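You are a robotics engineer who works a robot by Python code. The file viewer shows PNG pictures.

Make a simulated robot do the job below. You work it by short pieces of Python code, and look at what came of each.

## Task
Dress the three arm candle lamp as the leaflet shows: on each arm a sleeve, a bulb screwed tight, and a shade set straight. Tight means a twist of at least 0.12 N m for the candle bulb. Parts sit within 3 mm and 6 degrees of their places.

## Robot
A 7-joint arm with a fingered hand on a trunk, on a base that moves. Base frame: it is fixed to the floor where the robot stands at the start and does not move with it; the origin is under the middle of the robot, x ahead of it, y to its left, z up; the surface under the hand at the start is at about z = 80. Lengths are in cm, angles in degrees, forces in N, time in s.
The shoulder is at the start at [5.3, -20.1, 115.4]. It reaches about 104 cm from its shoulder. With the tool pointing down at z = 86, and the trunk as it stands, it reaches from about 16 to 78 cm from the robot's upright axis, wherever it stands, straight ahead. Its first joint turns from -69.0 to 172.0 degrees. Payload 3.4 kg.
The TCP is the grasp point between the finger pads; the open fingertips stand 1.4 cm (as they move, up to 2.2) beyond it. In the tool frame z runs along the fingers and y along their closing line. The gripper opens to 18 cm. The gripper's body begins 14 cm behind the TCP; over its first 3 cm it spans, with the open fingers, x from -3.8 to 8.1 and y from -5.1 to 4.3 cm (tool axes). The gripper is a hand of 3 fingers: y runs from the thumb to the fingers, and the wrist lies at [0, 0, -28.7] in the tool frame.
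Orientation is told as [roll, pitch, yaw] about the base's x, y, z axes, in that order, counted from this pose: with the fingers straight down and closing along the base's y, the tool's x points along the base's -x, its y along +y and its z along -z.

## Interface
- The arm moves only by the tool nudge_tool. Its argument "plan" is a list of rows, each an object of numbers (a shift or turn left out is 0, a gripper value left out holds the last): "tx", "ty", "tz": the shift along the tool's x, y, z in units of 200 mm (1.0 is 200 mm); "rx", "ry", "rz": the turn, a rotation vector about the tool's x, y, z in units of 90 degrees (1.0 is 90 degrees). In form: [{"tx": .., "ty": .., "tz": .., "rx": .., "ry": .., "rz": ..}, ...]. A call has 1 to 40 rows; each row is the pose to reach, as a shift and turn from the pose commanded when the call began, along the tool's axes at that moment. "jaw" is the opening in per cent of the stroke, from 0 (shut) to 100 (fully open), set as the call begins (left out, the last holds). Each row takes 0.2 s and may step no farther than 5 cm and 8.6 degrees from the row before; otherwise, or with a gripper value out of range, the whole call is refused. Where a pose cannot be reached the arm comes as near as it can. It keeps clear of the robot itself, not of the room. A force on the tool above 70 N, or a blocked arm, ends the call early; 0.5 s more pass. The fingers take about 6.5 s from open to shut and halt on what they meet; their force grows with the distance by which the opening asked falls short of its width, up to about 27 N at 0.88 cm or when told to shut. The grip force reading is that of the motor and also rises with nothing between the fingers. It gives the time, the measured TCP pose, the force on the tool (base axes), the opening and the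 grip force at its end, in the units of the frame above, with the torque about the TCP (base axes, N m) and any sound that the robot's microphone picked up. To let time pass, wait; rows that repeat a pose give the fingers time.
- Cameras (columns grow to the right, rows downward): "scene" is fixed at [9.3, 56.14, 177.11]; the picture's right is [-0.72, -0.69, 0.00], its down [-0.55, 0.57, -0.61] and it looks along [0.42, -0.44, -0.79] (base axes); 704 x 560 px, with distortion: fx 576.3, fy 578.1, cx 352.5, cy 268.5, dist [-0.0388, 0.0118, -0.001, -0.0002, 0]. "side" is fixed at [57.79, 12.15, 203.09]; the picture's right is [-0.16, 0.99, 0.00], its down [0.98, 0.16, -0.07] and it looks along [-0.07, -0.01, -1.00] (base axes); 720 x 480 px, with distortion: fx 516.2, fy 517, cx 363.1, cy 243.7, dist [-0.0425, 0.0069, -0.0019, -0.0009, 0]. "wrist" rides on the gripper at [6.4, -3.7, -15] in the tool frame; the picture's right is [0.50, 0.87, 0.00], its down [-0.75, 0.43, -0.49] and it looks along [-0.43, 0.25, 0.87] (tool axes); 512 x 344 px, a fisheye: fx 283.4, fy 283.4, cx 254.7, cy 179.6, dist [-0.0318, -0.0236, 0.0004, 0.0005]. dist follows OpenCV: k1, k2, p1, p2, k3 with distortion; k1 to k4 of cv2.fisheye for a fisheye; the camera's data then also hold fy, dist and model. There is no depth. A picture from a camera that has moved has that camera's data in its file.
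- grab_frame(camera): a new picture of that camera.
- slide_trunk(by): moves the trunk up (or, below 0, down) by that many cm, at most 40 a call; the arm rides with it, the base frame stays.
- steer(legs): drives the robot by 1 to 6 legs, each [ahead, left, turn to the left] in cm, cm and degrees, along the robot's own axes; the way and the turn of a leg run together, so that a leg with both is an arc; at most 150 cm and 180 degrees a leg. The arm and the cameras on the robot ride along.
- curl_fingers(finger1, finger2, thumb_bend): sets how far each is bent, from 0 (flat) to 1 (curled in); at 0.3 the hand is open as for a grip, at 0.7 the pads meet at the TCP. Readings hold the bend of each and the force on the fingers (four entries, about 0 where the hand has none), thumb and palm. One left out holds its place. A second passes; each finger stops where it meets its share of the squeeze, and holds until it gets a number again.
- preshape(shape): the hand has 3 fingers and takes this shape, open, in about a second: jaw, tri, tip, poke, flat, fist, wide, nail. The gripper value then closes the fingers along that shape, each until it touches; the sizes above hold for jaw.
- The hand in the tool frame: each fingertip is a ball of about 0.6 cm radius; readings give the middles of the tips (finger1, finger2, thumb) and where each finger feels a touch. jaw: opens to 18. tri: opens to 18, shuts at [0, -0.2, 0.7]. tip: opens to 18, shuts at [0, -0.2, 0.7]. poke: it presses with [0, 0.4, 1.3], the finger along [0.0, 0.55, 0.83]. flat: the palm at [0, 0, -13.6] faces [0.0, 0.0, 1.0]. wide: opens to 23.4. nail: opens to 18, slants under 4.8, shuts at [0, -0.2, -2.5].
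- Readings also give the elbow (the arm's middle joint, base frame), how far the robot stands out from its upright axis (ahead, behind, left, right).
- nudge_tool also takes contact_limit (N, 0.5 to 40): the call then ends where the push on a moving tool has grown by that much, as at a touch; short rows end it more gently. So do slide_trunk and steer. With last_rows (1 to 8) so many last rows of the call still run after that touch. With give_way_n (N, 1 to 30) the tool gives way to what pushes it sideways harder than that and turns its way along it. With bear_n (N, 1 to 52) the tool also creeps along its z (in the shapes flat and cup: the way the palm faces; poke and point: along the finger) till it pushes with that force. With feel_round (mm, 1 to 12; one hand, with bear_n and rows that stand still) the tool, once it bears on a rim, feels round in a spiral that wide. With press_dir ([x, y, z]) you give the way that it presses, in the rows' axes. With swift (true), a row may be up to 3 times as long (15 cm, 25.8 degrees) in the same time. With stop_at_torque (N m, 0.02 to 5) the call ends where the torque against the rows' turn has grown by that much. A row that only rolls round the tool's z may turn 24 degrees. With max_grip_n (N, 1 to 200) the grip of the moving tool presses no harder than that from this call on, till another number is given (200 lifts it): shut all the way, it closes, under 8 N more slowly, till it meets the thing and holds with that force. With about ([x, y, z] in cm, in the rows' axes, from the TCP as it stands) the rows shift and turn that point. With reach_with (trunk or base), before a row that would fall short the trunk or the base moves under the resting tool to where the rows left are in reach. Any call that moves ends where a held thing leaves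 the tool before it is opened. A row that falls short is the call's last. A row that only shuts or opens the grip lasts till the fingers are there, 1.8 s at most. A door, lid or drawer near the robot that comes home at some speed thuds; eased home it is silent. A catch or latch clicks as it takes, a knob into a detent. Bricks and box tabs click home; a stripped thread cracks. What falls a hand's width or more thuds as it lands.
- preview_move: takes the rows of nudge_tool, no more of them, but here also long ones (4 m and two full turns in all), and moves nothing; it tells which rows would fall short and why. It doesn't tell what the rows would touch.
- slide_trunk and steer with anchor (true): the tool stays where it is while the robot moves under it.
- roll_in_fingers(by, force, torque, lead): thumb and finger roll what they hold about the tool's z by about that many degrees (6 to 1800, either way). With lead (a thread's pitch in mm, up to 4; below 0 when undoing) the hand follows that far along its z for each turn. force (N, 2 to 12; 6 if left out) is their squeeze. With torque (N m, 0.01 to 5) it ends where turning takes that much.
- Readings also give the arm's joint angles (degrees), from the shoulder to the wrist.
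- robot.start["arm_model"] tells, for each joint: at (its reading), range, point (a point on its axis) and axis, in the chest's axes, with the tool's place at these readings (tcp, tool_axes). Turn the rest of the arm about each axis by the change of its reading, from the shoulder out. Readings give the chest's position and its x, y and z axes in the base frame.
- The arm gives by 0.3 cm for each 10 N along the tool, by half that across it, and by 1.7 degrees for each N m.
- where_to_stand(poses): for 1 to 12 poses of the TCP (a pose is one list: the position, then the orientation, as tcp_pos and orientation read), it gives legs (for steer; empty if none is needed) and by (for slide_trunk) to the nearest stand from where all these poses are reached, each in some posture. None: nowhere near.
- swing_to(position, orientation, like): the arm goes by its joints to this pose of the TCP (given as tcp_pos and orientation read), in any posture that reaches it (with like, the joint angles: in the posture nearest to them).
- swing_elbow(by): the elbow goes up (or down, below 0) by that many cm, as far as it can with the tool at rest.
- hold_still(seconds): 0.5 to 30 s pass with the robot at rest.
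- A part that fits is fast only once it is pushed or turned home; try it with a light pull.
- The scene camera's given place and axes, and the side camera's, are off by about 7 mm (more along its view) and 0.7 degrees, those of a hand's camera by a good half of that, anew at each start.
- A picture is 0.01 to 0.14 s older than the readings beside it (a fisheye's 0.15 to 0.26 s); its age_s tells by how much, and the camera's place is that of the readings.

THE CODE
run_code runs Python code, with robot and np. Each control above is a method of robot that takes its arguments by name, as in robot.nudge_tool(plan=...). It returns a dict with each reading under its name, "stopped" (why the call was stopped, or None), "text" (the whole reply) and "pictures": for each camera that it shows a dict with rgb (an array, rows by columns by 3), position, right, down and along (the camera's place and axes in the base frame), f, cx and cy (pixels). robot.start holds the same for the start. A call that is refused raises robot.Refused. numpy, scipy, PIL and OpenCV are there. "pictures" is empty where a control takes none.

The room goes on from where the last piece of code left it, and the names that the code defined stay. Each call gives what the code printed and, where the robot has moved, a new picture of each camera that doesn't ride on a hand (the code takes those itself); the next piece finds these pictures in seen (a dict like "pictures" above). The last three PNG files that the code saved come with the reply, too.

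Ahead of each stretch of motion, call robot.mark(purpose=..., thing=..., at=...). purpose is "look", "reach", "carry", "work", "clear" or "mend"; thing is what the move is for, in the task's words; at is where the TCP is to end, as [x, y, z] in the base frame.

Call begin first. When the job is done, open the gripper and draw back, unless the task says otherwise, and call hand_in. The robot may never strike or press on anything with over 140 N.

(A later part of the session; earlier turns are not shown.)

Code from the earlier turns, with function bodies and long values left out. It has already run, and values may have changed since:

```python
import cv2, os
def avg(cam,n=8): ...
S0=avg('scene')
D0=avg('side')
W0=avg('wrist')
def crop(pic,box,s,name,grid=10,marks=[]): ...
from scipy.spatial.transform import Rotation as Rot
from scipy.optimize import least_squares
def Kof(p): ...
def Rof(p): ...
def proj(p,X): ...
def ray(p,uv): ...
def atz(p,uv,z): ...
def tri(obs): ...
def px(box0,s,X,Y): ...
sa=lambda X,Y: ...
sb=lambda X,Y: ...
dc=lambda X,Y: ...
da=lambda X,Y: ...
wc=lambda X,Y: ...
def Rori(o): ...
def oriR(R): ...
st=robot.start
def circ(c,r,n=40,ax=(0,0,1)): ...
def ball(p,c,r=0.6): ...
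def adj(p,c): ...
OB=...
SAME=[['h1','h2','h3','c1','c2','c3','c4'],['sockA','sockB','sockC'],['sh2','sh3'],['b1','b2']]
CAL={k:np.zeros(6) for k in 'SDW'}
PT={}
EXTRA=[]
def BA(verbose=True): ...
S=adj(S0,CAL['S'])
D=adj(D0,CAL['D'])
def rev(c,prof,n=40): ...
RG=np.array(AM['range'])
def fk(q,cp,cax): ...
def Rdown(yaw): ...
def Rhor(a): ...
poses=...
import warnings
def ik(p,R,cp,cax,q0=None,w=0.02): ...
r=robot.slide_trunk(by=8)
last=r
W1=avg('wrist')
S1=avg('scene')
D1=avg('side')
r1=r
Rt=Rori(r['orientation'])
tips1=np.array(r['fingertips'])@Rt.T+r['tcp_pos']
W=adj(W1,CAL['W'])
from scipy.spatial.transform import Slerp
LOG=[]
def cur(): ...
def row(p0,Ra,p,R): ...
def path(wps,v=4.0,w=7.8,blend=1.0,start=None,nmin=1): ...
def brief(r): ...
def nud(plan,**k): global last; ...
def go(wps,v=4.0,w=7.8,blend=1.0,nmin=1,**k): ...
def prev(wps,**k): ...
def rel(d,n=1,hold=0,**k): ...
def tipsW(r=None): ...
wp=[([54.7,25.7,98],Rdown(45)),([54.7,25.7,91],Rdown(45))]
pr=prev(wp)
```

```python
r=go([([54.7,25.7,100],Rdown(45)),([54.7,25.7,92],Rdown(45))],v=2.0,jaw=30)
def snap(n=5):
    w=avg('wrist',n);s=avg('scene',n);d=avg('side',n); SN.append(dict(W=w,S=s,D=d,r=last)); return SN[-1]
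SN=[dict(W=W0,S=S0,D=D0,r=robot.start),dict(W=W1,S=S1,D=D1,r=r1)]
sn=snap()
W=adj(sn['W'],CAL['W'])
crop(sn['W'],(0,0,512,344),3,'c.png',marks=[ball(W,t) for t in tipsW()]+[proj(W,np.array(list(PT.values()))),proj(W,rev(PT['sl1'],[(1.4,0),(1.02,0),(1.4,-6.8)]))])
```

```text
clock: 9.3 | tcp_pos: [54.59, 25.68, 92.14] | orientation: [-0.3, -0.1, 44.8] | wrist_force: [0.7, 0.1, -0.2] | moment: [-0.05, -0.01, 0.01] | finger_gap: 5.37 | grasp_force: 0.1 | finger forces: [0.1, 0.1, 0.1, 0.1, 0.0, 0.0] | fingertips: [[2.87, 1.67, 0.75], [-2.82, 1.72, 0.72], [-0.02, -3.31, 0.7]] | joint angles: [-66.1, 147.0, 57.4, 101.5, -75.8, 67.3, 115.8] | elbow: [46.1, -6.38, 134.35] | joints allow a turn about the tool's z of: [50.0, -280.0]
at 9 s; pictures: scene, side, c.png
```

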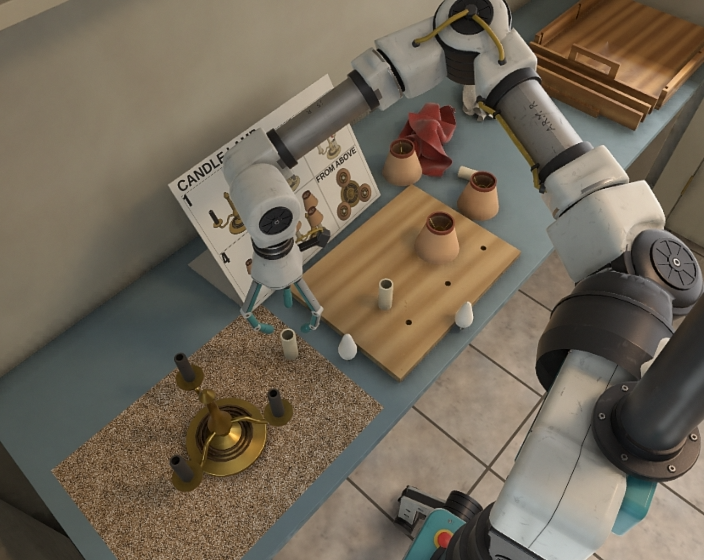

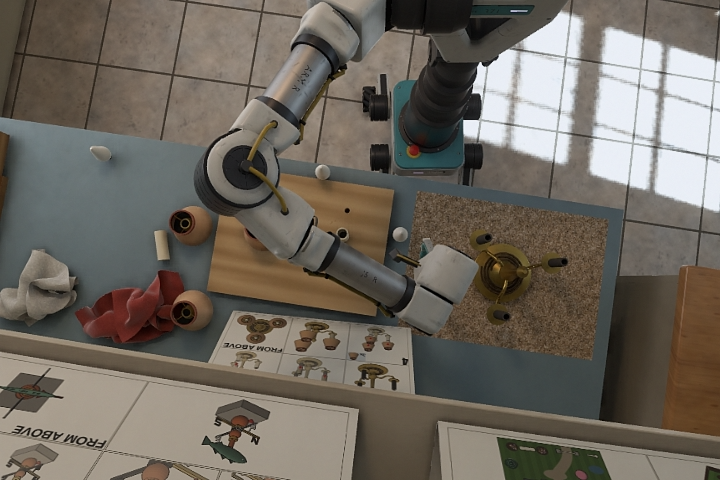

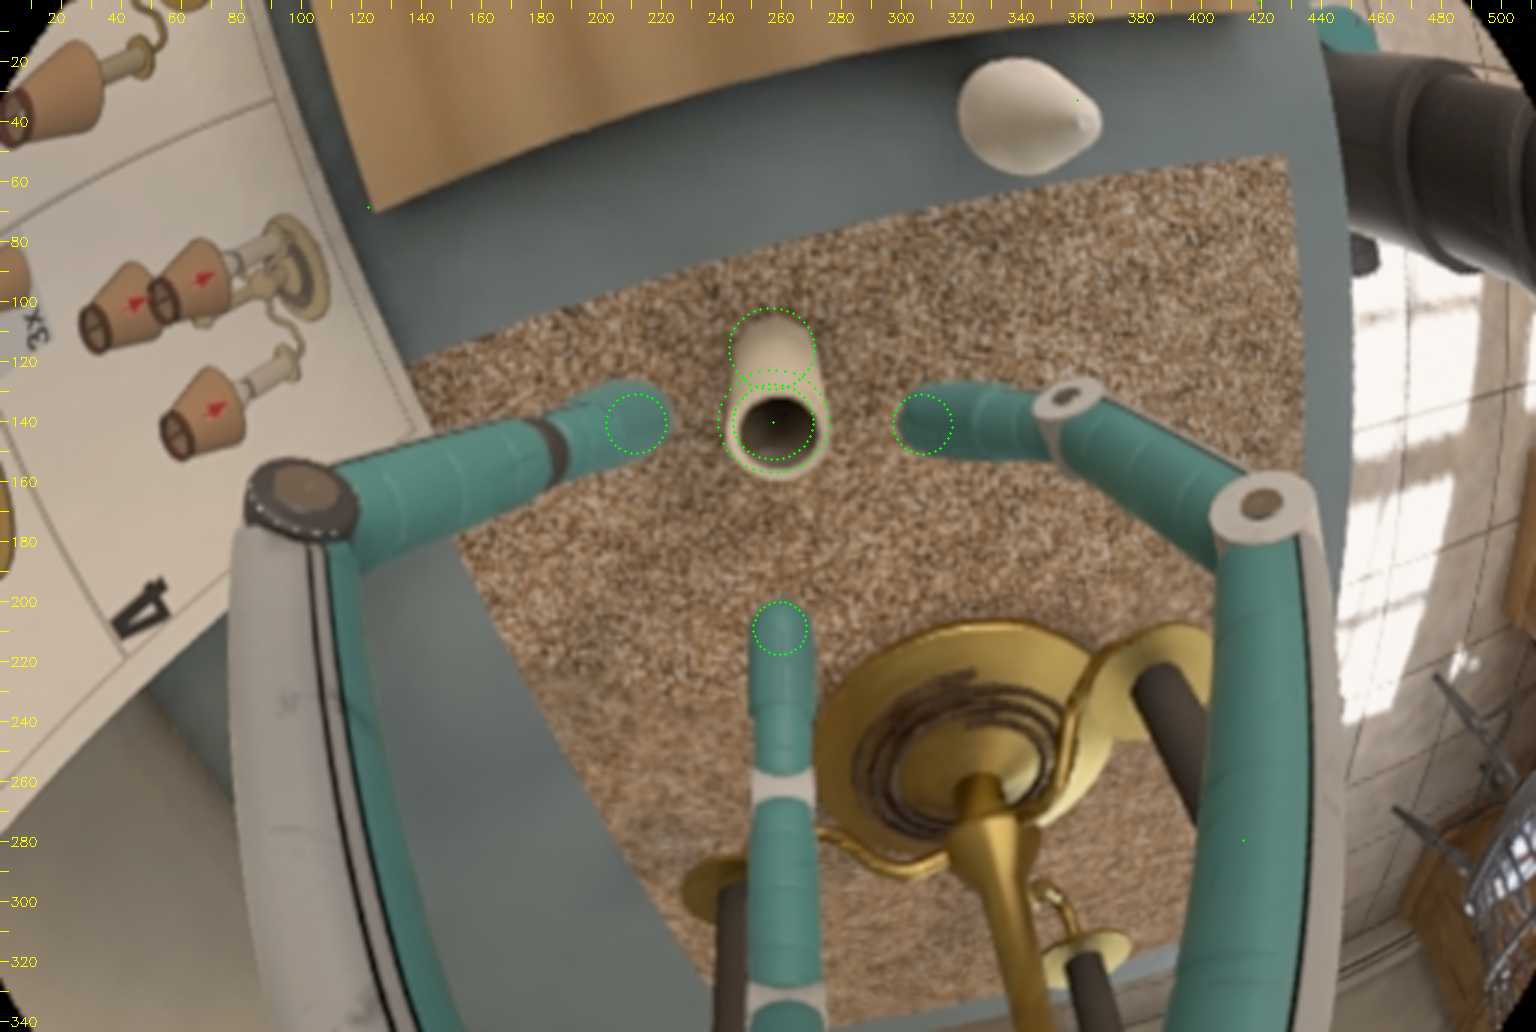

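```python
prev([([54.7,25.7,105],None),([47.2,53.4,105],None)])
def chest(bx,by,h):
    x,y,h0=last['robot x, y, heading'];Rz=Rot.from_euler('z',h-h0,degrees=True).as_matrix()
    return Rz@(np.array(last['chest position'])-[x,y,0])+[bx,by,0],(Rz@np.array(last['chest axes']).T).T
for b in [(4,30,35),(4,30,42),(4,28,48)]:
    cp,cax=chest(*b);print(b)
    for p in [[47.2,53.4,104,0,0,70],[47.2,53.4,93,0,0,70],[44.7,36.7,93,0,0,70],[48.4,6.2,88,0,0,70]]:
        q,e=ik(np.array(p[:3]),Rori(p[3:]),cp,cax,last['joint angles']);print(np.round(p),np.round(q),round(e,2),'elbow',fk(q,cp,cax)[2][3].round())
    for p in poses[4:7]+poses[9:]+[[60.4,43,92]+list(oriR(Rhor(85)))]:
        q,e=ik(np.array(p[:3]),Rori(p[3:]),cp,cax,[80,90,-90,60,-80,80,0] if p[4]==0 else [40,70,-60,90,60,30,-60]);print(np.round(p),np.round(q),round(e,2),'elbow',fk(q,cp,cax)[2][3].round())
crop(SN[1]['W'],(190,10,410,250),5,'a.png')
crop(SN[1]['S'],(260,100,420,240),7,'b.png',marks=[ball(S,t) for t in tips1])
crop(SN[2]['S'],(230,270,340,370),10,'c.png',marks=[ball(S,t) for t in tipsW()])
```

```text
13 would fall short: row 6, 7, 8, 9, 10, 11, 12, 13 (row 6: joint 1, 2 at its end (1 is at the shoulder); short by 2.8 cm and 0.0 degrees; another posture of the arm reaches the last pose; with reach_with the robot looks for a place from which the rows are in reach)
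fingertips at the last pose, as now bent (base frame): [[43.9, 52.6, 104.4], [48.0, 56.7, 104.4], [49.5, 51.1, 104.4]]
(4, 30, 35)
[ 47.  53. 104.   0.   0.  70.] [-66. 147.  75.  98. -72.  84. 117.] 0.03 elbow [ 55.  19. 135.]
[47. 53. 93.  0.  0. 70.] [-66. 147.  59. 103. -75.  66. 117.] 1.75 elbow [ 55.  18. 134.]
[45. 37. 93.  0.  0. 70.] [-47. 134.  37. 125. -78.  58. 117.] 0.01 elbow [ 52.   7. 140.]
[48.  6. 88.  0.  0. 70.] [ -49.   55.   57.  128. -107.  103.   63.] 0.0 elbow [ 25. -20. 110.]
[  57.  -35.   82.    0.    0. -163.] [  76.  115. -114.   58.  -60.   62. -138.] 0.0 elbow [ 28. -22. 126.]
[ 39. -52.  84.   0.   0. 150.] [ 103.  128. -106.   30.  -86.   81. -123.] 0.0 elbow [ 20. -23. 119.]
[ 71. -25.  88.   0.   0.  60.] [ 10. 106. -63.  53. -38.  62.   4.] 0.0 elbow [ 40. -15. 131.]
[ 35.  -1.  84.   0.   0. 150.] [  23.  133.  -85.  140. -103.   25.   -7.] 0.01 elbow [ 29. -14. 146.]
[60. 43. 92. 95. 90.  0.] [ 18.  76. -62. 112.  42.  35. 100.] 0.0 elbow [ 43. -12. 112.]
(4, 30, 42)
[ 47.  53. 104.   0.   0.  70.] [-49. 144.  52. 104. -62.  72. 114.] 0.01 elbow [ 54.  20. 142.]
[47. 53. 93.  0.  0. 70.] [-59. 145.  48. 105. -71.  62. 118.] 0.01 elbow [ 55.  22. 138.]
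[45. 37. 93.  0.  0. 70.] [-39. 127.  28. 129. -80.  59. 120.] 0.0 elbow [ 53.   7. 140.]
[48.  6. 88.  0.  0. 70.] [ -54.   44.   66.  130. -108.  105.   59.] 0.0 elbow [ 24. -18. 108.]
[  57.  -35.   82.    0.    0. -163.] [  91.  126. -115.   55.  -73.   69. -139.] 0.0 elbow [ 27. -21. 123.]
[ 39. -52.  84.   0.   0. 150.] [ 104.  133. -101.   21.  -91.   82. -129.] 0.01 elbow [ 23. -21. 118.]
[ 71. -25.  88.   0.   0.  60.] [ 11. 112. -86.  58. -15.  55.  -8.] 0.0 elbow [ 43. -11. 135.]
[ 35.  -1.  84.   0.   0. 150.] [  19.  136.  -94.  140. -108.   15.   -3.] 0.01 elbow [ 34.  -9. 148.]
[60. 43. 92. 95. 90.  0.] [  6.  85. -57. 117.  55.  42.  89.] 0.0 elbow [ 47. -10. 117.]
(4, 28, 48)
[ 47.  53. 104.   0.   0.  70.] [-46. 140.  47. 105. -62.  72. 116.] 0.01 elbow [ 55.  20. 143.]
[47. 53. 93.  0.  0. 70.] [-56. 142.  43. 106. -70.  61. 120.] 0.01 elbow [ 56.  23. 138.]
[45. 37. 93.  0.  0. 70.] [-35. 123.  23. 131. -81.  60. 123.] 0.0 elbow [ 55.   7. 139.]
[48.  6. 88.  0.  0. 70.] [ -57.   37.   70.  132. -108.  106.   59.] 0.01 elbow [ 24. -18. 108.]
[  57.  -35.   82.    0.    0. -163.] [  88.  133. -116.   58.  -70.   67. -139.] 0.0 elbow [ 27. -21. 124.]
[ 39. -52.  84.   0.   0. 150.] [ 101.  141. -104.   25.  -85.   81. -128.] 0.0 elbow [ 22. -21. 119.]
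[ 71. -25.  88.   0.   0.  60.] [  5. 116. -98.  67.   6.  49. -19.] 0.01 elbow [ 47.  -8. 137.]
[ 35.  -1.  84.   0.   0. 150.] [  25.  138. -102.  142. -115.   16.    4.] 0.01 elbow [ 35. -10. 148.]
[60. 43. 92. 95. 90.  0.] [  5.  90. -61. 119.  65.  48.  81.] 0.0 elbow [ 51.  -8. 121.]
at 9 s; pictures: scene, side, a.png, b.png, c.png
```

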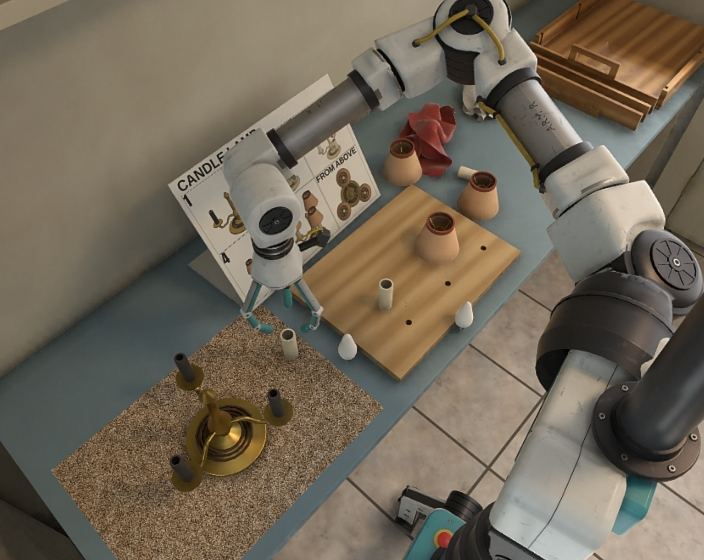

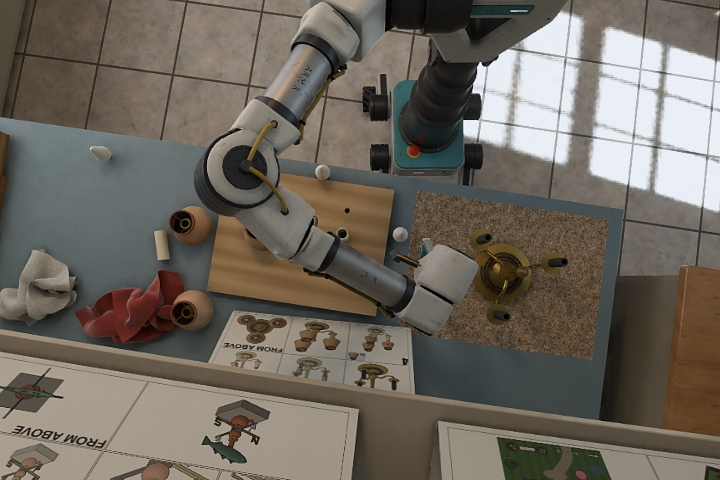

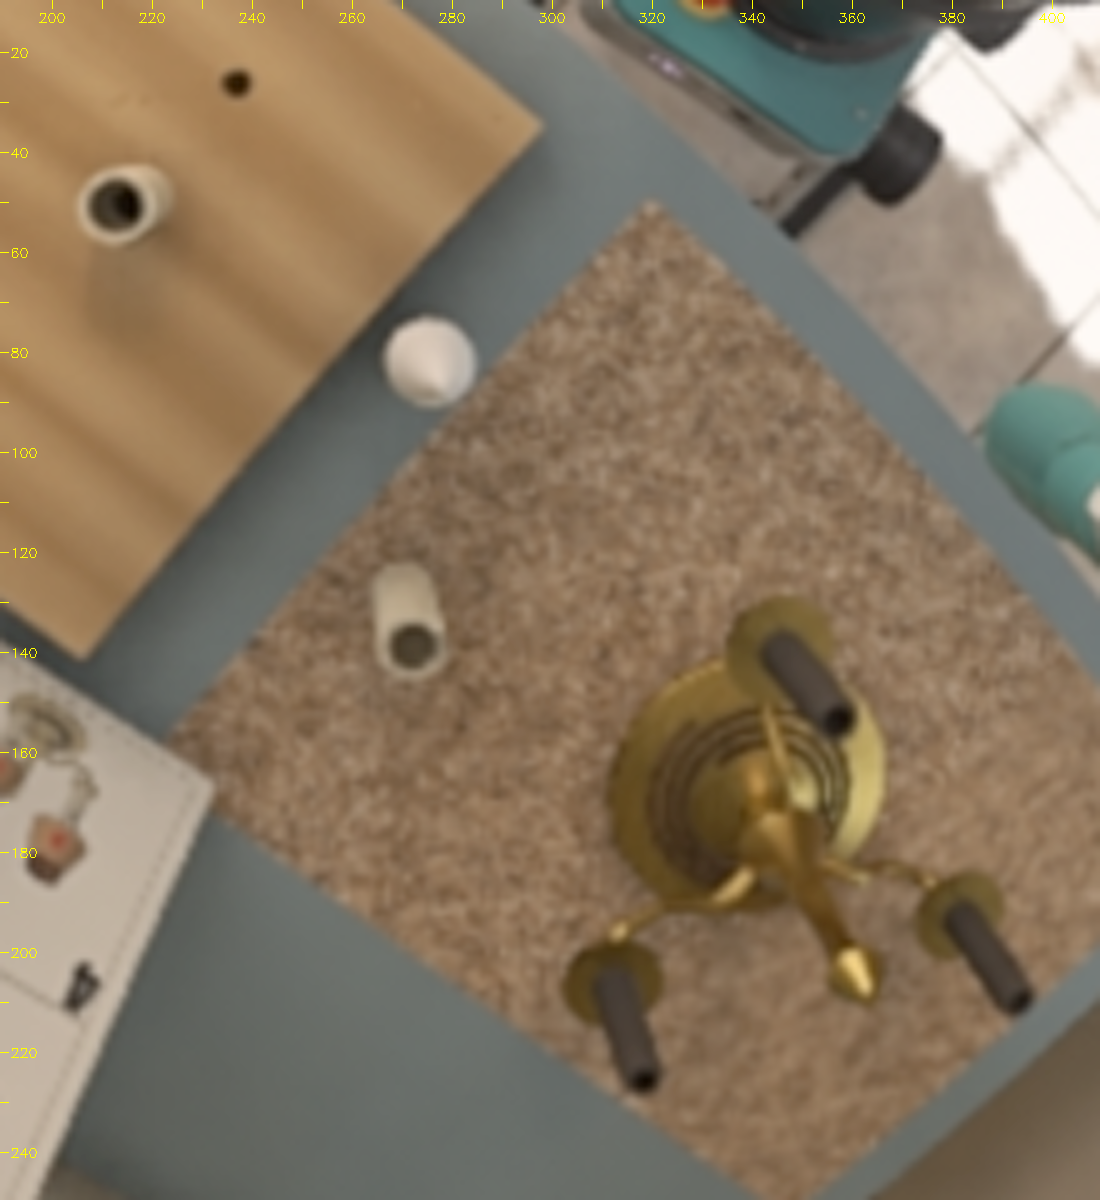

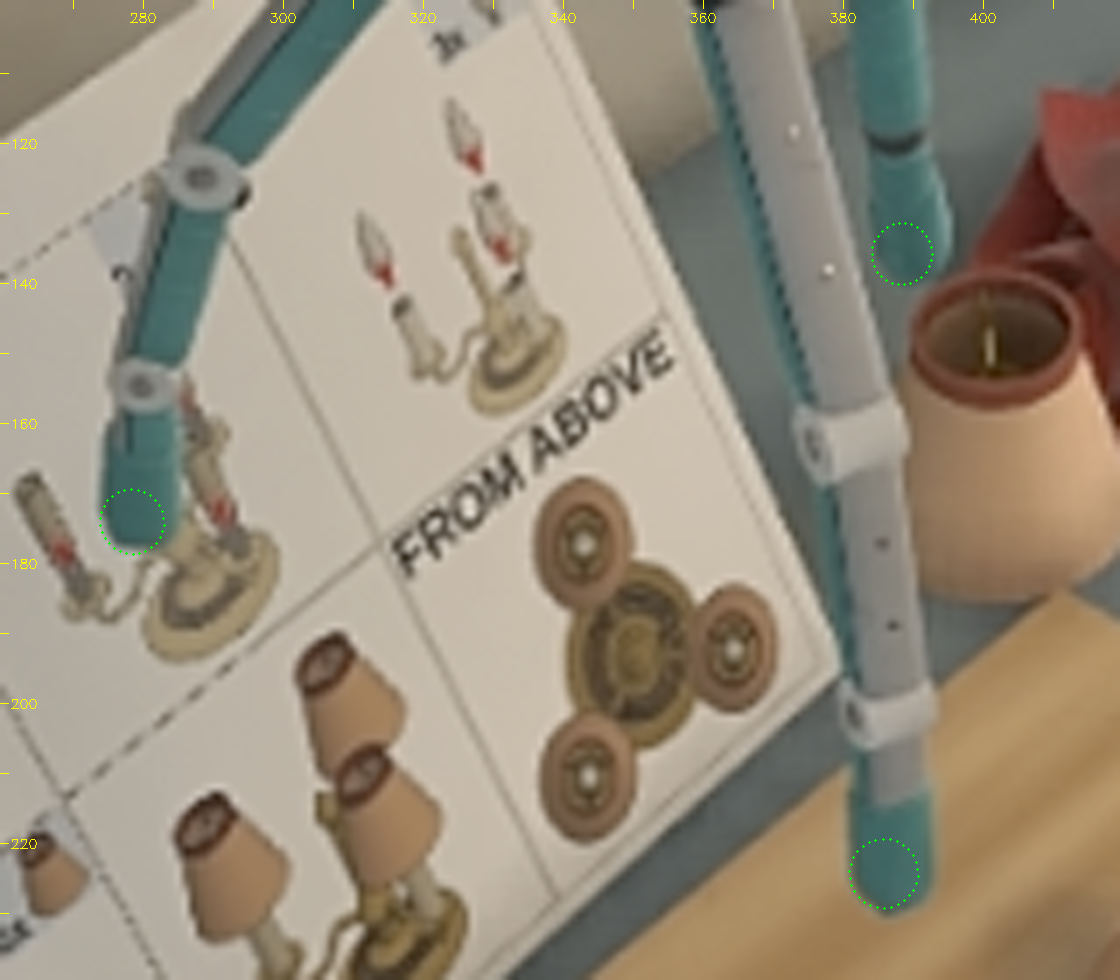

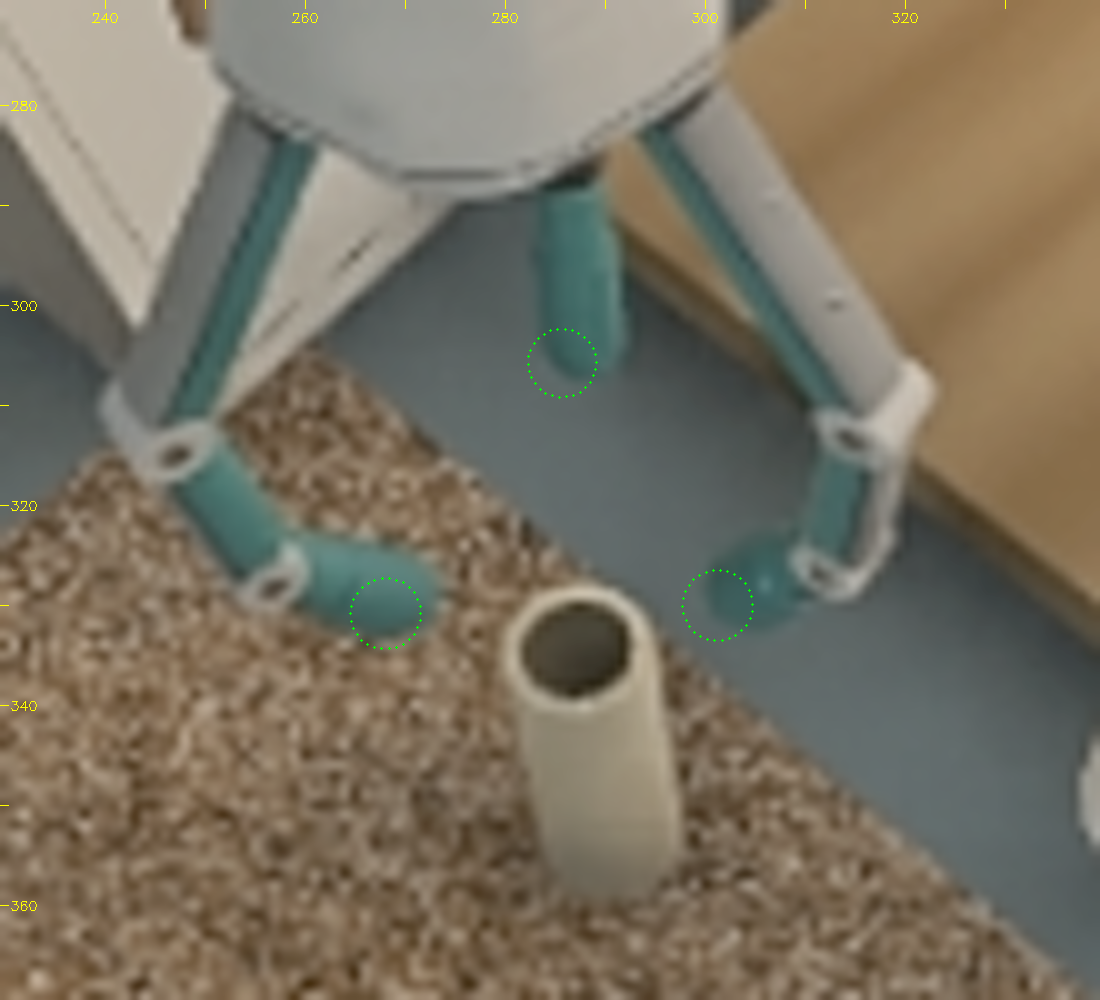

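```python
from scipy.sparse import lil_matrix
def addo(c,pic,n,uv,s): OB.append((c,pic,n,np.array(uv,float),s))
f1=lambda X,Y:px((190,10),5,X,Y)
for n,uv in dict(h3=(236,83),sl2=(116,205),c3=(546,127),c4=(82,662),sl1=(412,646),sockA=(839,718),sockB=(644,1080),sockC=(1019,1002),b1=(439,388)).items(): addo('W',SN[1]['W'],n,f1(*uv),0.7 if n[0] in 'cb' else 0.35)
f3=lambda X,Y:px((0,0),3,X,Y)
for n,uv in dict(sl1=(778,430),c4=(375,214),b1=(1087,122)).items(): addo('W',SN[2]['W'],n,f3(*uv),0.8 if n[0] in 'cb' else 0.4)
for t,uv in zip(tipsW(),[(925,420),(780,626),(640,416)]): addo('W',SN[2]['W'],t,f3(*uv),2.0)
for t,uv in zip(tipsW(),[(738,595),(408,598),(580,345)]): addo('S',S0,t,px((230,270),10,*uv),0.9)
for t,uv in zip(tips1,[(889,877),(138,513),(908,248)]): addo('S',S0,t,px((260,100),7,*uv),0.9)
OB[:]=[o for o in OB if not(isinstance(o[2],str) and o[2] in('b1','b2') and o[0]=='D')]
def projc(p,Xc):
    k=p['dist']
    if p['model']=='fisheye':
        r=np.hypot(Xc[:,0],Xc[:,1])+1e-12; th=np.arctan2(r,Xc[:,2]); s=th*(1+k[0]*th**2+k[1]*th**4+k[2]*th**6+k[3]*th**8)/r
        return np.c_[p['f']*s*Xc[:,0]+p['cx'],p['fy']*s*Xc[:,1]+p['cy']]
    x=Xc[:,0]/Xc[:,2];y=Xc[:,1]/Xc[:,2];r2=x*x+y*y;s=1+k[0]*r2+k[1]*r2**2
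    return np.c_[p['f']*(x*s+2*k[2]*x*y+k[3]*(r2+2*x*x))+p['cx'],p['fy']*(y*s+k[2]*(r2+2*y*y)+2*k[3]*x*y)+p['cy']]
PERR={}
def BA(verbose=True,show=None):
    names=sorted({o[2] for o in OB if isinstance(o[2],str)})
    for n in names:
        if n not in PT: PT[n]=tri([(adj(o[1],CAL[o[0]]),o[3]) for o in OB if isinstance(o[2],str) and o[2]==n])[0]
    G={}
    for o in OB: G.setdefault(id(o[1]),[]).append(o)
    wid=[k for k,g in G.items() if g[0][0]=='W']; RR={k:Rof(g[0][1]) for k,g in G.items()}; N=18+3*len(names)
    x0=np.r_[CAL['S'],CAL['D'],CAL['W'],np.concatenate([PT[n] for n in names]),np.concatenate([PERR.get(k,np.zeros(6)) for k in wid])]
    def un(x): return dict(S=x[:6],D=x[6:12],W=x[12:18]),{n:x[18+3*i:21+3*i] for i,n in enumerate(names)},{k:x[N+6*i:N+6*i+6] for i,k in enumerate(wid)}
    def f(x):
        c,pt,pe=un(x); r=[]
        for k,g in G.items():
            p=g[0][1]; X=np.array([pt[o[2]] if isinstance(o[2],str) else o[2] for o in g]); Xc=(X-p['position'])@RR[k]
            if k in pe:
                m=np.array([isinstance(o[2],str) for o in g]); Xc[m]=(Xc[m]-pe[k][:3])@cv2.Rodrigues(np.radians(pe[k][3:]))[0]
            cc=c[g[0][0]]; Xc=(Xc-cc[:3])@cv2.Rodrigues(np.radians(cc[3:]))[0]
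            r.append(((projc(p,Xc)-np.array([o[3] for o in g]))/np.array([o[4] for o in g])[:,None]).ravel())
        for k in 'SD': r.append(c[k]/[.5,.5,.9,.5,.5,.5])
        r.append(c['W']/[.3,.3,.4,.35,.35,.35])
        for k in pe: r.append(pe[k]/[.04,.04,.04,.1,.1,.1])
        for g in SAME:
            z=np.array([pt[n][2] for n in g]); r.append((z-z.mean())/0.03)
        for e in EXTRA: r.append(np.atleast_1d(e(pt)))
        return np.concatenate(r)
    s=least_squares(f,x0,loss='soft_l1',f_scale=2); c,pt,pe=un(s.x); CAL.update(c); PT.update(pt); PERR.update(pe)
    sd=np.sqrt(np.diag(np.linalg.inv(s.jac.T@s.jac))); sc,sp,_=un(sd)
    global S,D
    S=adj(S0,CAL['S']);D=adj(D0,CAL['D'])
    if verbose:
        print('cost',s.cost,len(s.fun),CAL,sc['W'])
        for n in names:
            if show is None or n.startswith(show): print(n,pt[n],sp[n])
        print(np.array(list(pe.values())))
        for i,o in enumerate([o for g in G.values() for o in g]):
            if np.abs(s.fun[2*i:2*i+2]).max()>2: print('  big',o[0],o[2],s.fun[2*i:2*i+2]*o[4])
BA()
```

```text
cost 29.717165442777866 194 {'S': array([ 0.24,  0.12,  0.15, -0.4 , -0.19,  0.32]), 'D': array([-0.09, -0.15,  0.55, -0.43,  0.33, -0.21]), 'W': array([-0.62, -0.1 , -0.23,  0.69,  0.62, -0.27])} [0.07 0.07 0.09 0.14 0.14 0.13]
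b1 [45.98 19.48 88.89] [0.08 0.08 0.14]
b2 [34.57 -0.63 88.89] [0.1  0.11 0.14]
c1 [ 66.06 -22.95  81.84] [0.16 0.13 0.14]
c2 [ 36.25 -23.33  81.84] [0.12 0.12 0.14]
c3 [35.64 16.57 81.84] [0.11 0.12 0.14]
c4 [65.59 17.05 81.84] [0.12 0.1  0.14]
h1 [ 42.65 -18.65  81.84] [0.1  0.09 0.14]
h2 [42.47 -6.18 81.83] [0.08 0.08 0.14]
h3 [42.28  6.32 81.84] [0.08 0.07 0.14]
sh1 [ 50.17 -12.12  89.68] [0.11 0.1  0.2 ]
sh2 [ 51.72 -29.51  88.03] [0.13 0.14 0.21]
sh3 [ 71.56 -25.37  88.03] [0.17 0.14 0.21]
sl1 [54.69 25.98 86.89] [0.07 0.07 0.14]
sl2 [48.41  6.42 88.69] [0.07 0.06 0.13]
sockA [44.69 37.1  94.61] [0.08 0.08 0.14]
sockB [60.43 43.41 94.6 ] [0.1  0.09 0.14]
sockC [47.13 53.92 94.6 ] [0.1  0.11 0.14]
[[ 0.   -0.   -0.    0.02  0.    0.01]
 [ 0.01 -0.   -0.01  0.04  0.05  0.04]
 [-0.02 -0.01 -0.01  0.01 -0.03 -0.04]]
at 9 s; pictures: none, as the robot has not moved
```

```python
prev([([54.7,26.0,90],Rdown(45)),([54.7,26.0,85.4],Rdown(45))],v=1.2)
cp,cax=np.array(last['chest position']),last['chest axes']
print(cp, fk(last['joint angles'],cp,cax)[0], last['tcp_pos'])
off=fk(last['joint angles'],cp,cax)[0]-last['tcp_pos']
print(ik(np.array([54.7,26.0,85.4])+off,Rdown(45),cp,cax,last['joint angles']))
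```

```text
8 would fall short: row 2, 3, 4, 5, 6, 7, 8 (row 2: joint 1, 2 at its end (1 is at the shoulder); short by 0.8 cm and 0.0 degrees; another posture of the arm reaches the last pose; with reach_with the robot looks for a place from which the rows are in reach)
fingertips at the last pose, as now bent (base frame): [[51.5, 25.3, 84.8], [55.6, 29.4, 84.8], [57.1, 23.8, 84.8]]
[  6.36  25.67 123.52] [54.26 26.01 92.43] [54.59, 25.68, 92.14]
(array([-66.  , 147.  ,  47.56, 103.16, -76.43,  54.54, 114.34]), np.float64(2.4942003642269084))
at 9 s; pictures: scene, side
```

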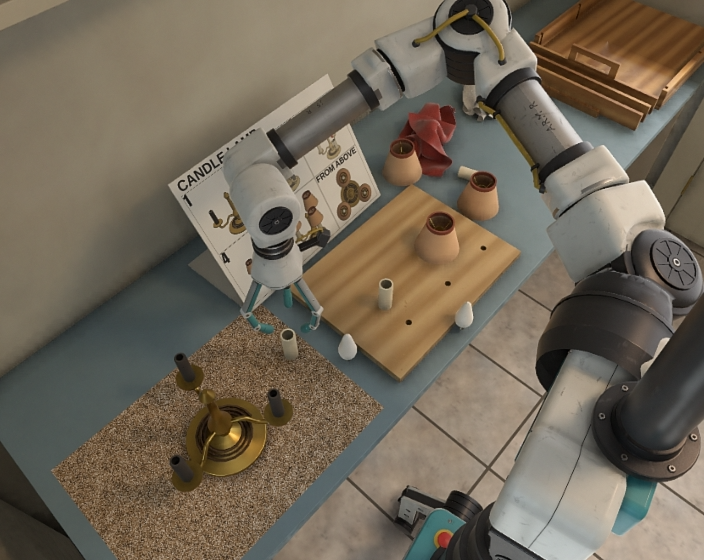

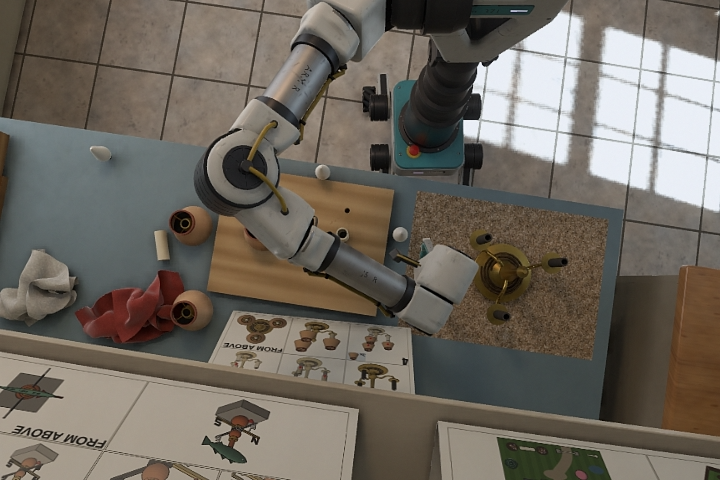

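```python
last=robot.steer(legs=[[1.0,4.3,33]],anchor=True); print(last['text'])
sn=snap()
W=adj(sn['W'],CAL['W'])
crop(sn['W'],(0,0,512,344),3,'c.png',marks=[ball(W,t) for t in tipsW()]+[proj(W,np.array(list(PT.values()))),proj(W,rev(PT['sl1'],[(1.4,0),(1.02,0),(1.4,-6.8)]))])
prev([([54.7,26.0,90],Rdown(45)),([54.7,26.0,85.4],Rdown(45)),([54.7,26.0,105],Rdown(45)),([47.1,53.9,105],Rdown(60)),([47.1,53.9,92.8],Rdown(60))])
```

```text
clock: 14.5
tcp_pos: [54.53, 25.61, 92.2]
orientation: [-0.1, -0.2, 45.0]
wrist_force: [0.2, 0.0, -0.7]
moment: [0.01, 0.0, 0.01]
finger_gap: 5.37
grasp_force: 0.1
shape: jaw
bend: [0.58, 0.58, 0.58]
finger forces: [0.0, 0.0, 0.0, 0.1, 0.0, 0.0]
fingertips: [[2.87, 1.67, 0.75], [-2.82, 1.72, 0.72], [-0.02, -3.31, 0.7]]
joint angles: [-44.2, 87.9, 43.8, 122.7, -93.1, 88.3, 119.2]
elbow: [47.82, -9.14, 122.34]
trunk travel left (down, up): [-34.2, 20.1]
robot x, y, heading: [3.43, 30.14, 42.8]
stands out: [42.1, 29.1, 26.8, 66.6]
chest position: [5.14, 30.47, 123.5]
chest axes: [[0.7318, 0.6801, -0.0427], [-0.6806, 0.7327, 0.0058], [0.0352, 0.0248, 0.9991]]
19 every row is in reach
fingertips at the last pose, as now bent (base frame): [[44.3, 52.2, 92.1], [47.2, 57.3, 92.1], [50.1, 52.3, 92.1]]
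at 14 s; pictures: scene, side, c.png
```

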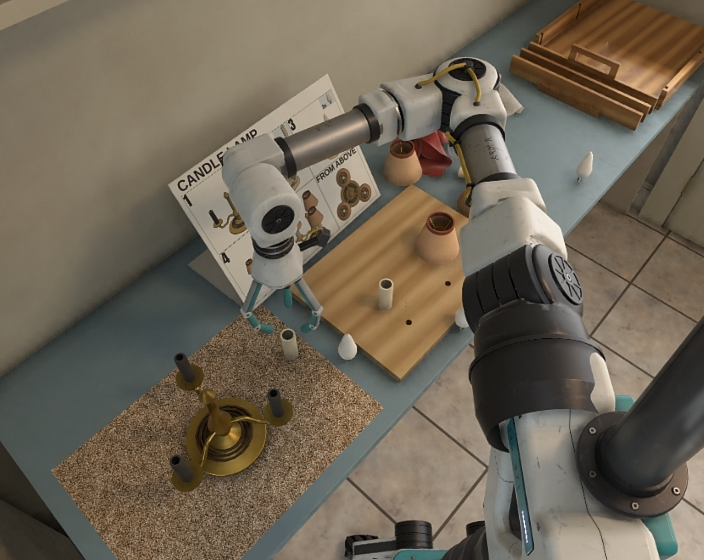

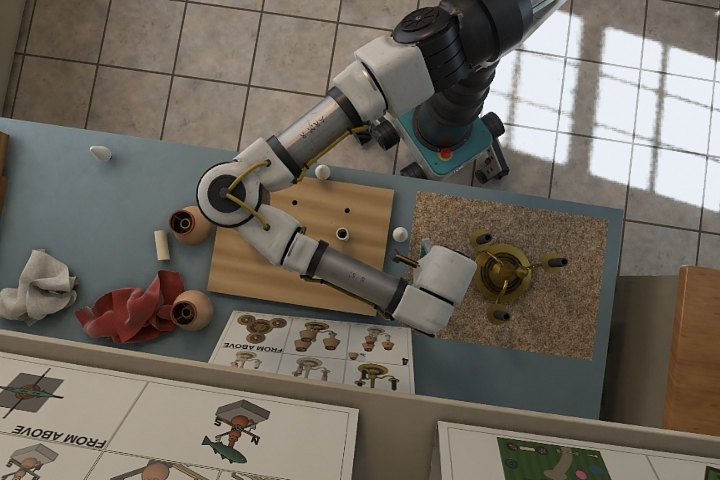

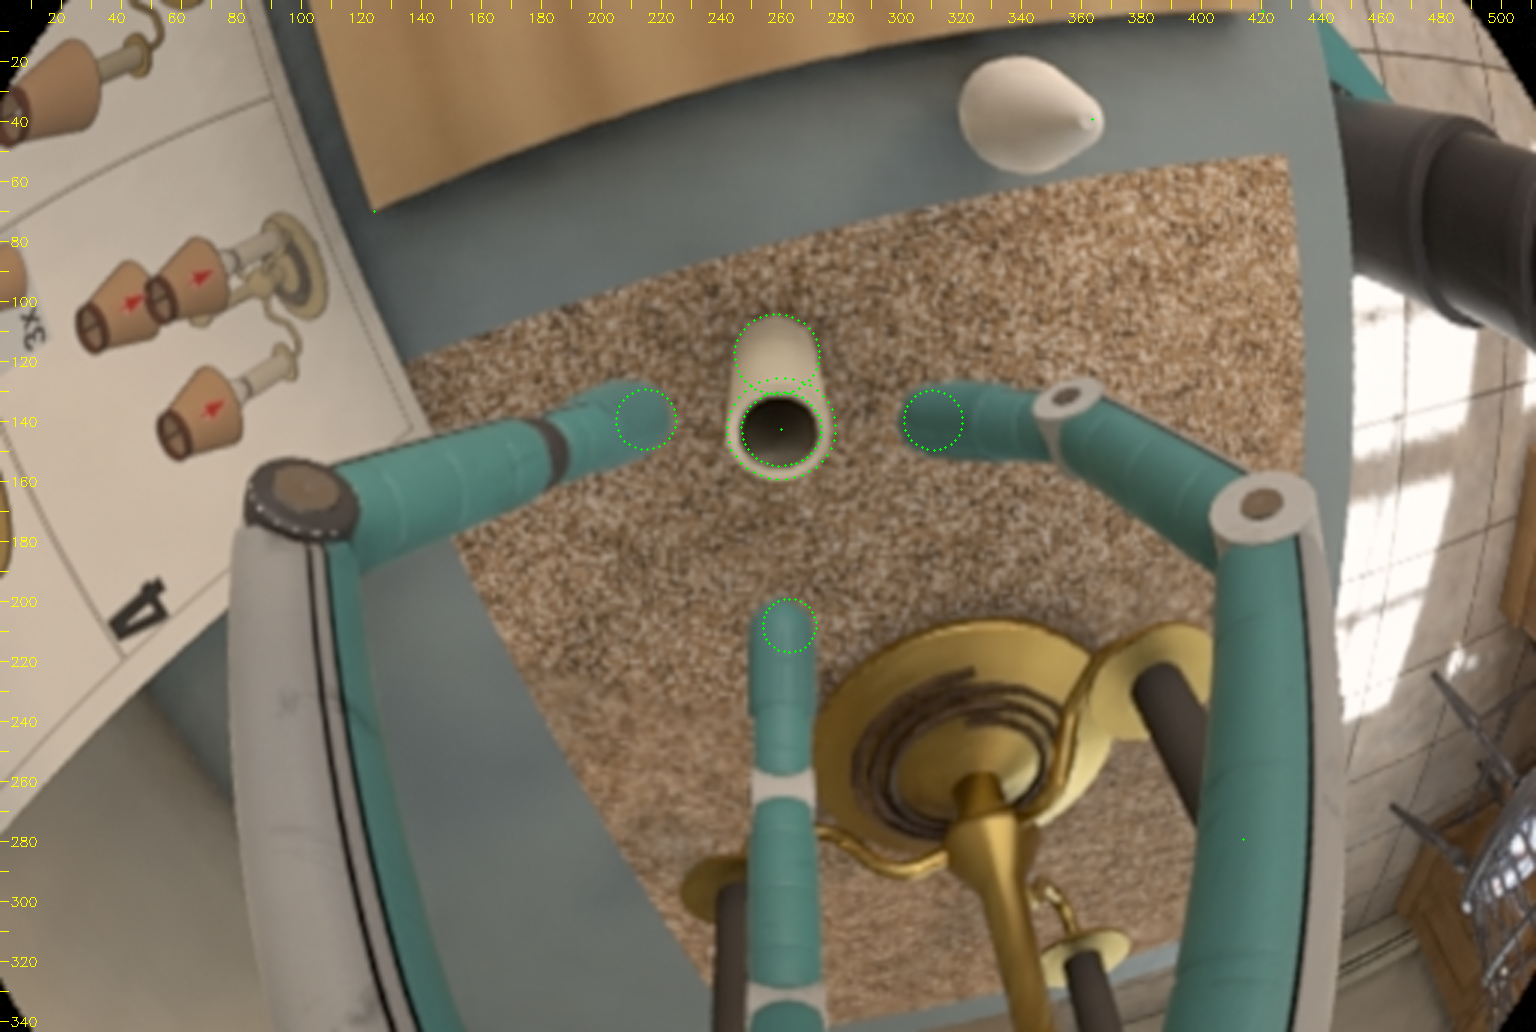

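```python
go([([54.68,25.98,89],Rdown(45)),([54.68,25.98,85.5],Rdown(45))],v=1.6,jaw=23)
nud([{}],jaw=0,max_grip_n=8)
sn=snap()
W=adj(sn['W'],CAL['W'])
crop(sn['W'],(180,90,340,230),6,'c.png',marks=[ball(W,t) for t in tipsW()]+[proj(W,rev(PT['sl1'],[(1.4,0),(1.02,0),(1.4,-6.8)]))])
crop(sn['S'],(230,270,340,370),8,'b.png',marks=[ball(S,t) for t in tipsW()]+[proj(S,rev(PT['sl1'],[(1.4,0),(1.02,0),(1.4,-6.8)]))])
```

```text
clock: 16.3 | tcp_pos: [54.62, 26.02, 85.47] | orientation: [0.1, -0.1, 45.0] | wrist_force: [-0.6, -0.2, -0.9] | moment: [-0.03, 0.01, -0.03] | finger_gap: 4.24 | grasp_force: 0.1 | finger forces: [0.1, 0.0, 0.0, 0.0, 0.0, 0.0] | fingertips: [[2.43, 1.28, 0.67], [-2.28, 1.26, 0.73], [-0.1, -2.64, 0.73]] | joint angles: [-49.0, 91.9, 36.0, 120.3, -97.2, 76.1, 120.4] | elbow: [48.71, -7.87, 123.45] | joints allow a turn about the tool's z of: [50.0, -290.0]
clock: 18.6 | tcp_pos: [54.62, 26.02, 85.47] | orientation: [0.1, -0.2, 45.0] | wrist_force: [0.0, 0.8, 1.2] | mean force: [0.07, -0.01, 0.08] | moment: [-0.02, 0.0, 0.0] | finger_gap: 0.0 | grasp_force: 2.7 | finger forces: [0.0, 0.0, 0.1, 0.0, 0.1, 0.0] | fingertips: [[0.49, 0.47, 0.78], [-0.43, 0.26, 0.87], [-0.03, -0.57, 0.64]] | joint angles: [-49.0, 91.8, 36.0, 120.3, -97.2, 76.1, 120.4] | elbow: [48.71, -7.87, 123.45] | joints allow a turn about the tool's z of: [50.0, -290.0]
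at 19 s; pictures: scene, side, c.png, b.png
```

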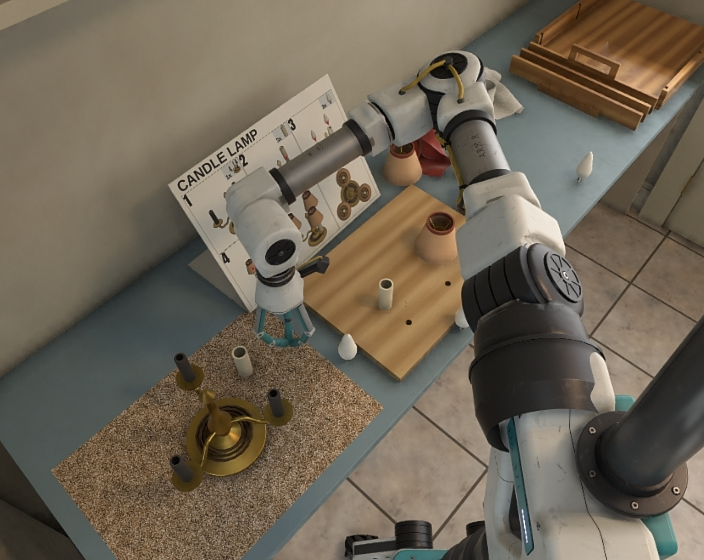

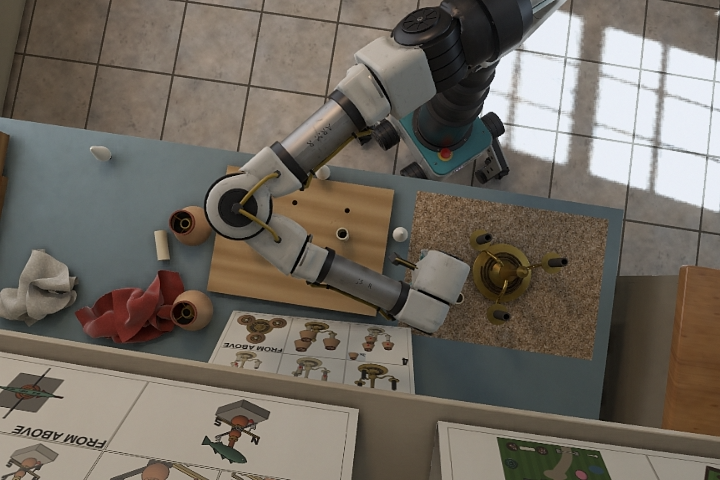

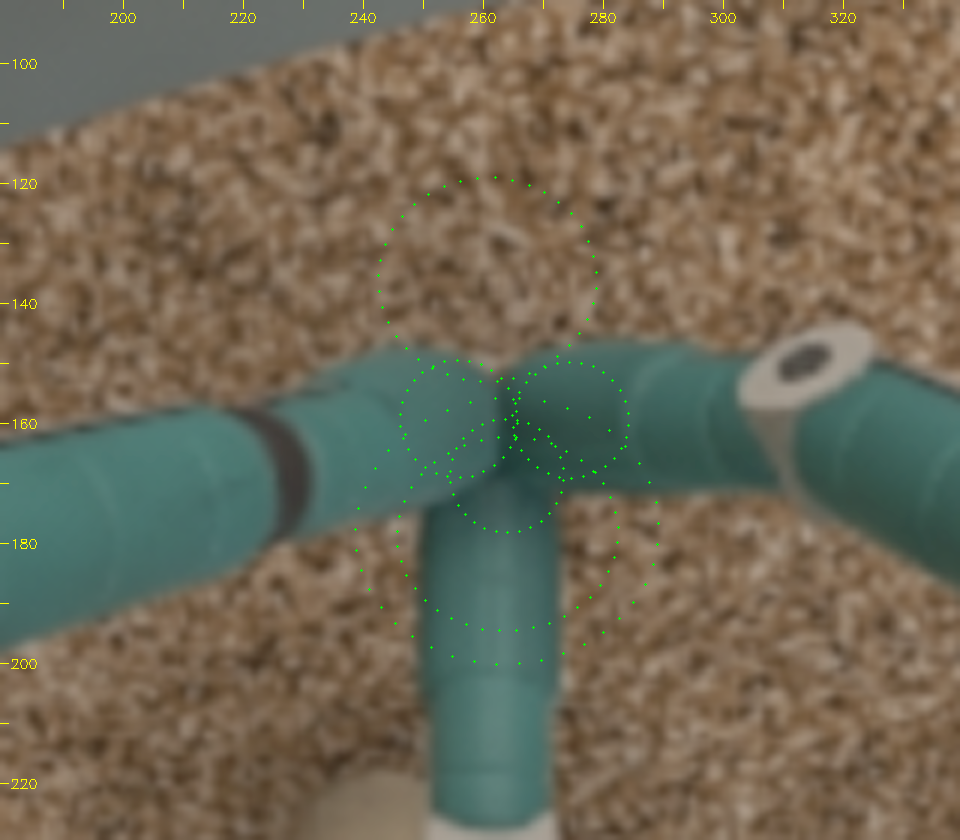

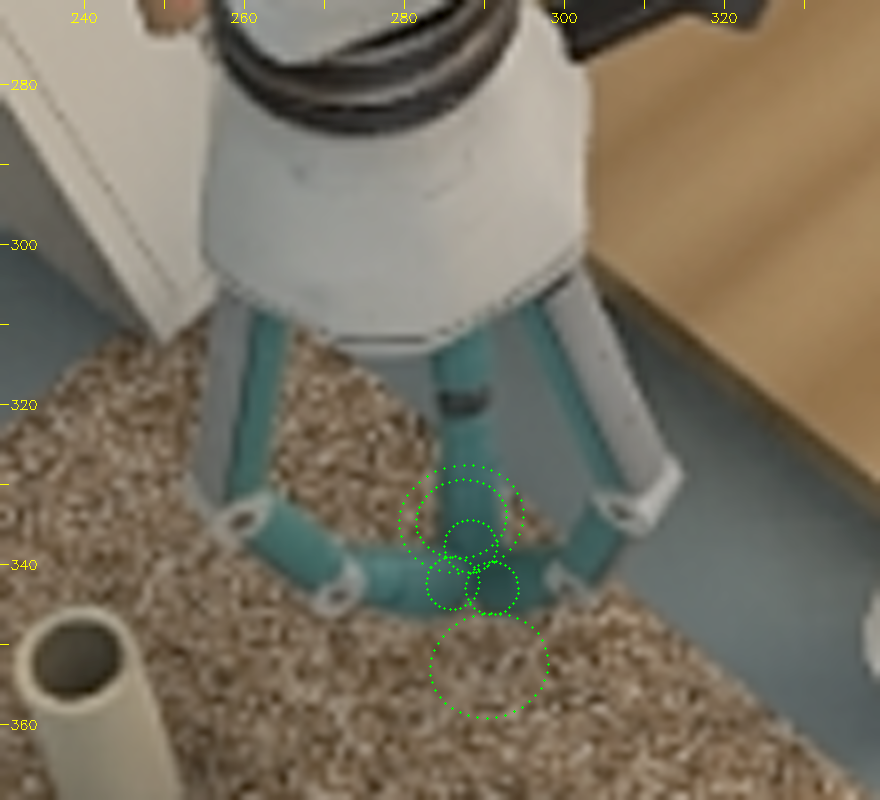

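```python
print(LOG[-2]['text']);print(LOG[-1]['text'])
crop(sn['W'],(0,0,512,344),3,'c.png',marks=[proj(W,np.array(list(PT.values())))])
crop(sn['S'],(160,320,310,440),8,'b.png',marks=[proj(S,np.array(list(PT.values())))])
print(atz(S,px((230,270),8,77,658),PT['sl1'][2]))
```

```text
clock: 16.3
tcp_pos: [54.62, 26.02, 85.47]
orientation: [0.1, -0.1, 45.0]
wrist_force: [-0.6, -0.2, -0.9]
moment: [-0.03, 0.01, -0.03]
finger_gap: 4.24
grasp_force: 0.1
shape: jaw
bend: [0.61, 0.61, 0.6]
finger forces: [0.1, 0.0, 0.0, 0.0, 0.0, 0.0]
fingertips: [[2.43, 1.28, 0.67], [-2.28, 1.26, 0.73], [-0.1, -2.64, 0.73]]
joint angles: [-49.0, 91.9, 36.0, 120.3, -97.2, 76.1, 120.4]
elbow: [48.71, -7.87, 123.45]
joints allow a turn about the tool's z of: [50.0, -290.0]
trunk travel left (down, up): [-34.2, 20.1]
robot x, y, heading: [3.44, 30.13, 42.8]
stands out: [43.4, 29.1, 26.8, 66.4]
chest position: [5.16, 30.47, 123.5]
chest axes: [[0.732, 0.68, -0.0429], [-0.6804, 0.7328, 0.0059], [0.0354, 0.0249, 0.9991]]
clock: 18.6
tcp_pos: [54.62, 26.02, 85.47]
orientation: [0.1, -0.2, 45.0]
wrist_force: [0.0, 0.8, 1.2]
mean force: [0.07, -0.01, 0.08]
moment: [-0.02, 0.0, 0.0]
finger_gap: 0.0
grasp_force: 2.7
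shape: jaw
bend: [0.7, 0.7, 0.7]
finger forces: [0.0, 0.0, 0.1, 0.0, 0.1, 0.0]
fingertips: [[0.49, 0.47, 0.78], [-0.43, 0.26, 0.87], [-0.03, -0.57, 0.64]]
joint angles: [-49.0, 91.8, 36.0, 120.3, -97.2, 76.1, 120.4]
elbow: [48.71, -7.87, 123.45]
joints allow a turn about the tool's z of: [50.0, -290.0]
trunk travel left (down, up): [-34.2, 20.1]
robot x, y, heading: [3.44, 30.13, 42.8]
stands out: [43.4, 29.1, 26.8, 66.4]
chest position: [5.17, 30.47, 123.5]
chest axes: [[0.732, 0.68, -0.0429], [-0.6804, 0.7328, 0.0059], [0.0354, 0.0249, 0.9991]]
[58.24 34.26 86.89]
at 19 s; pictures: c.png, b.png
```

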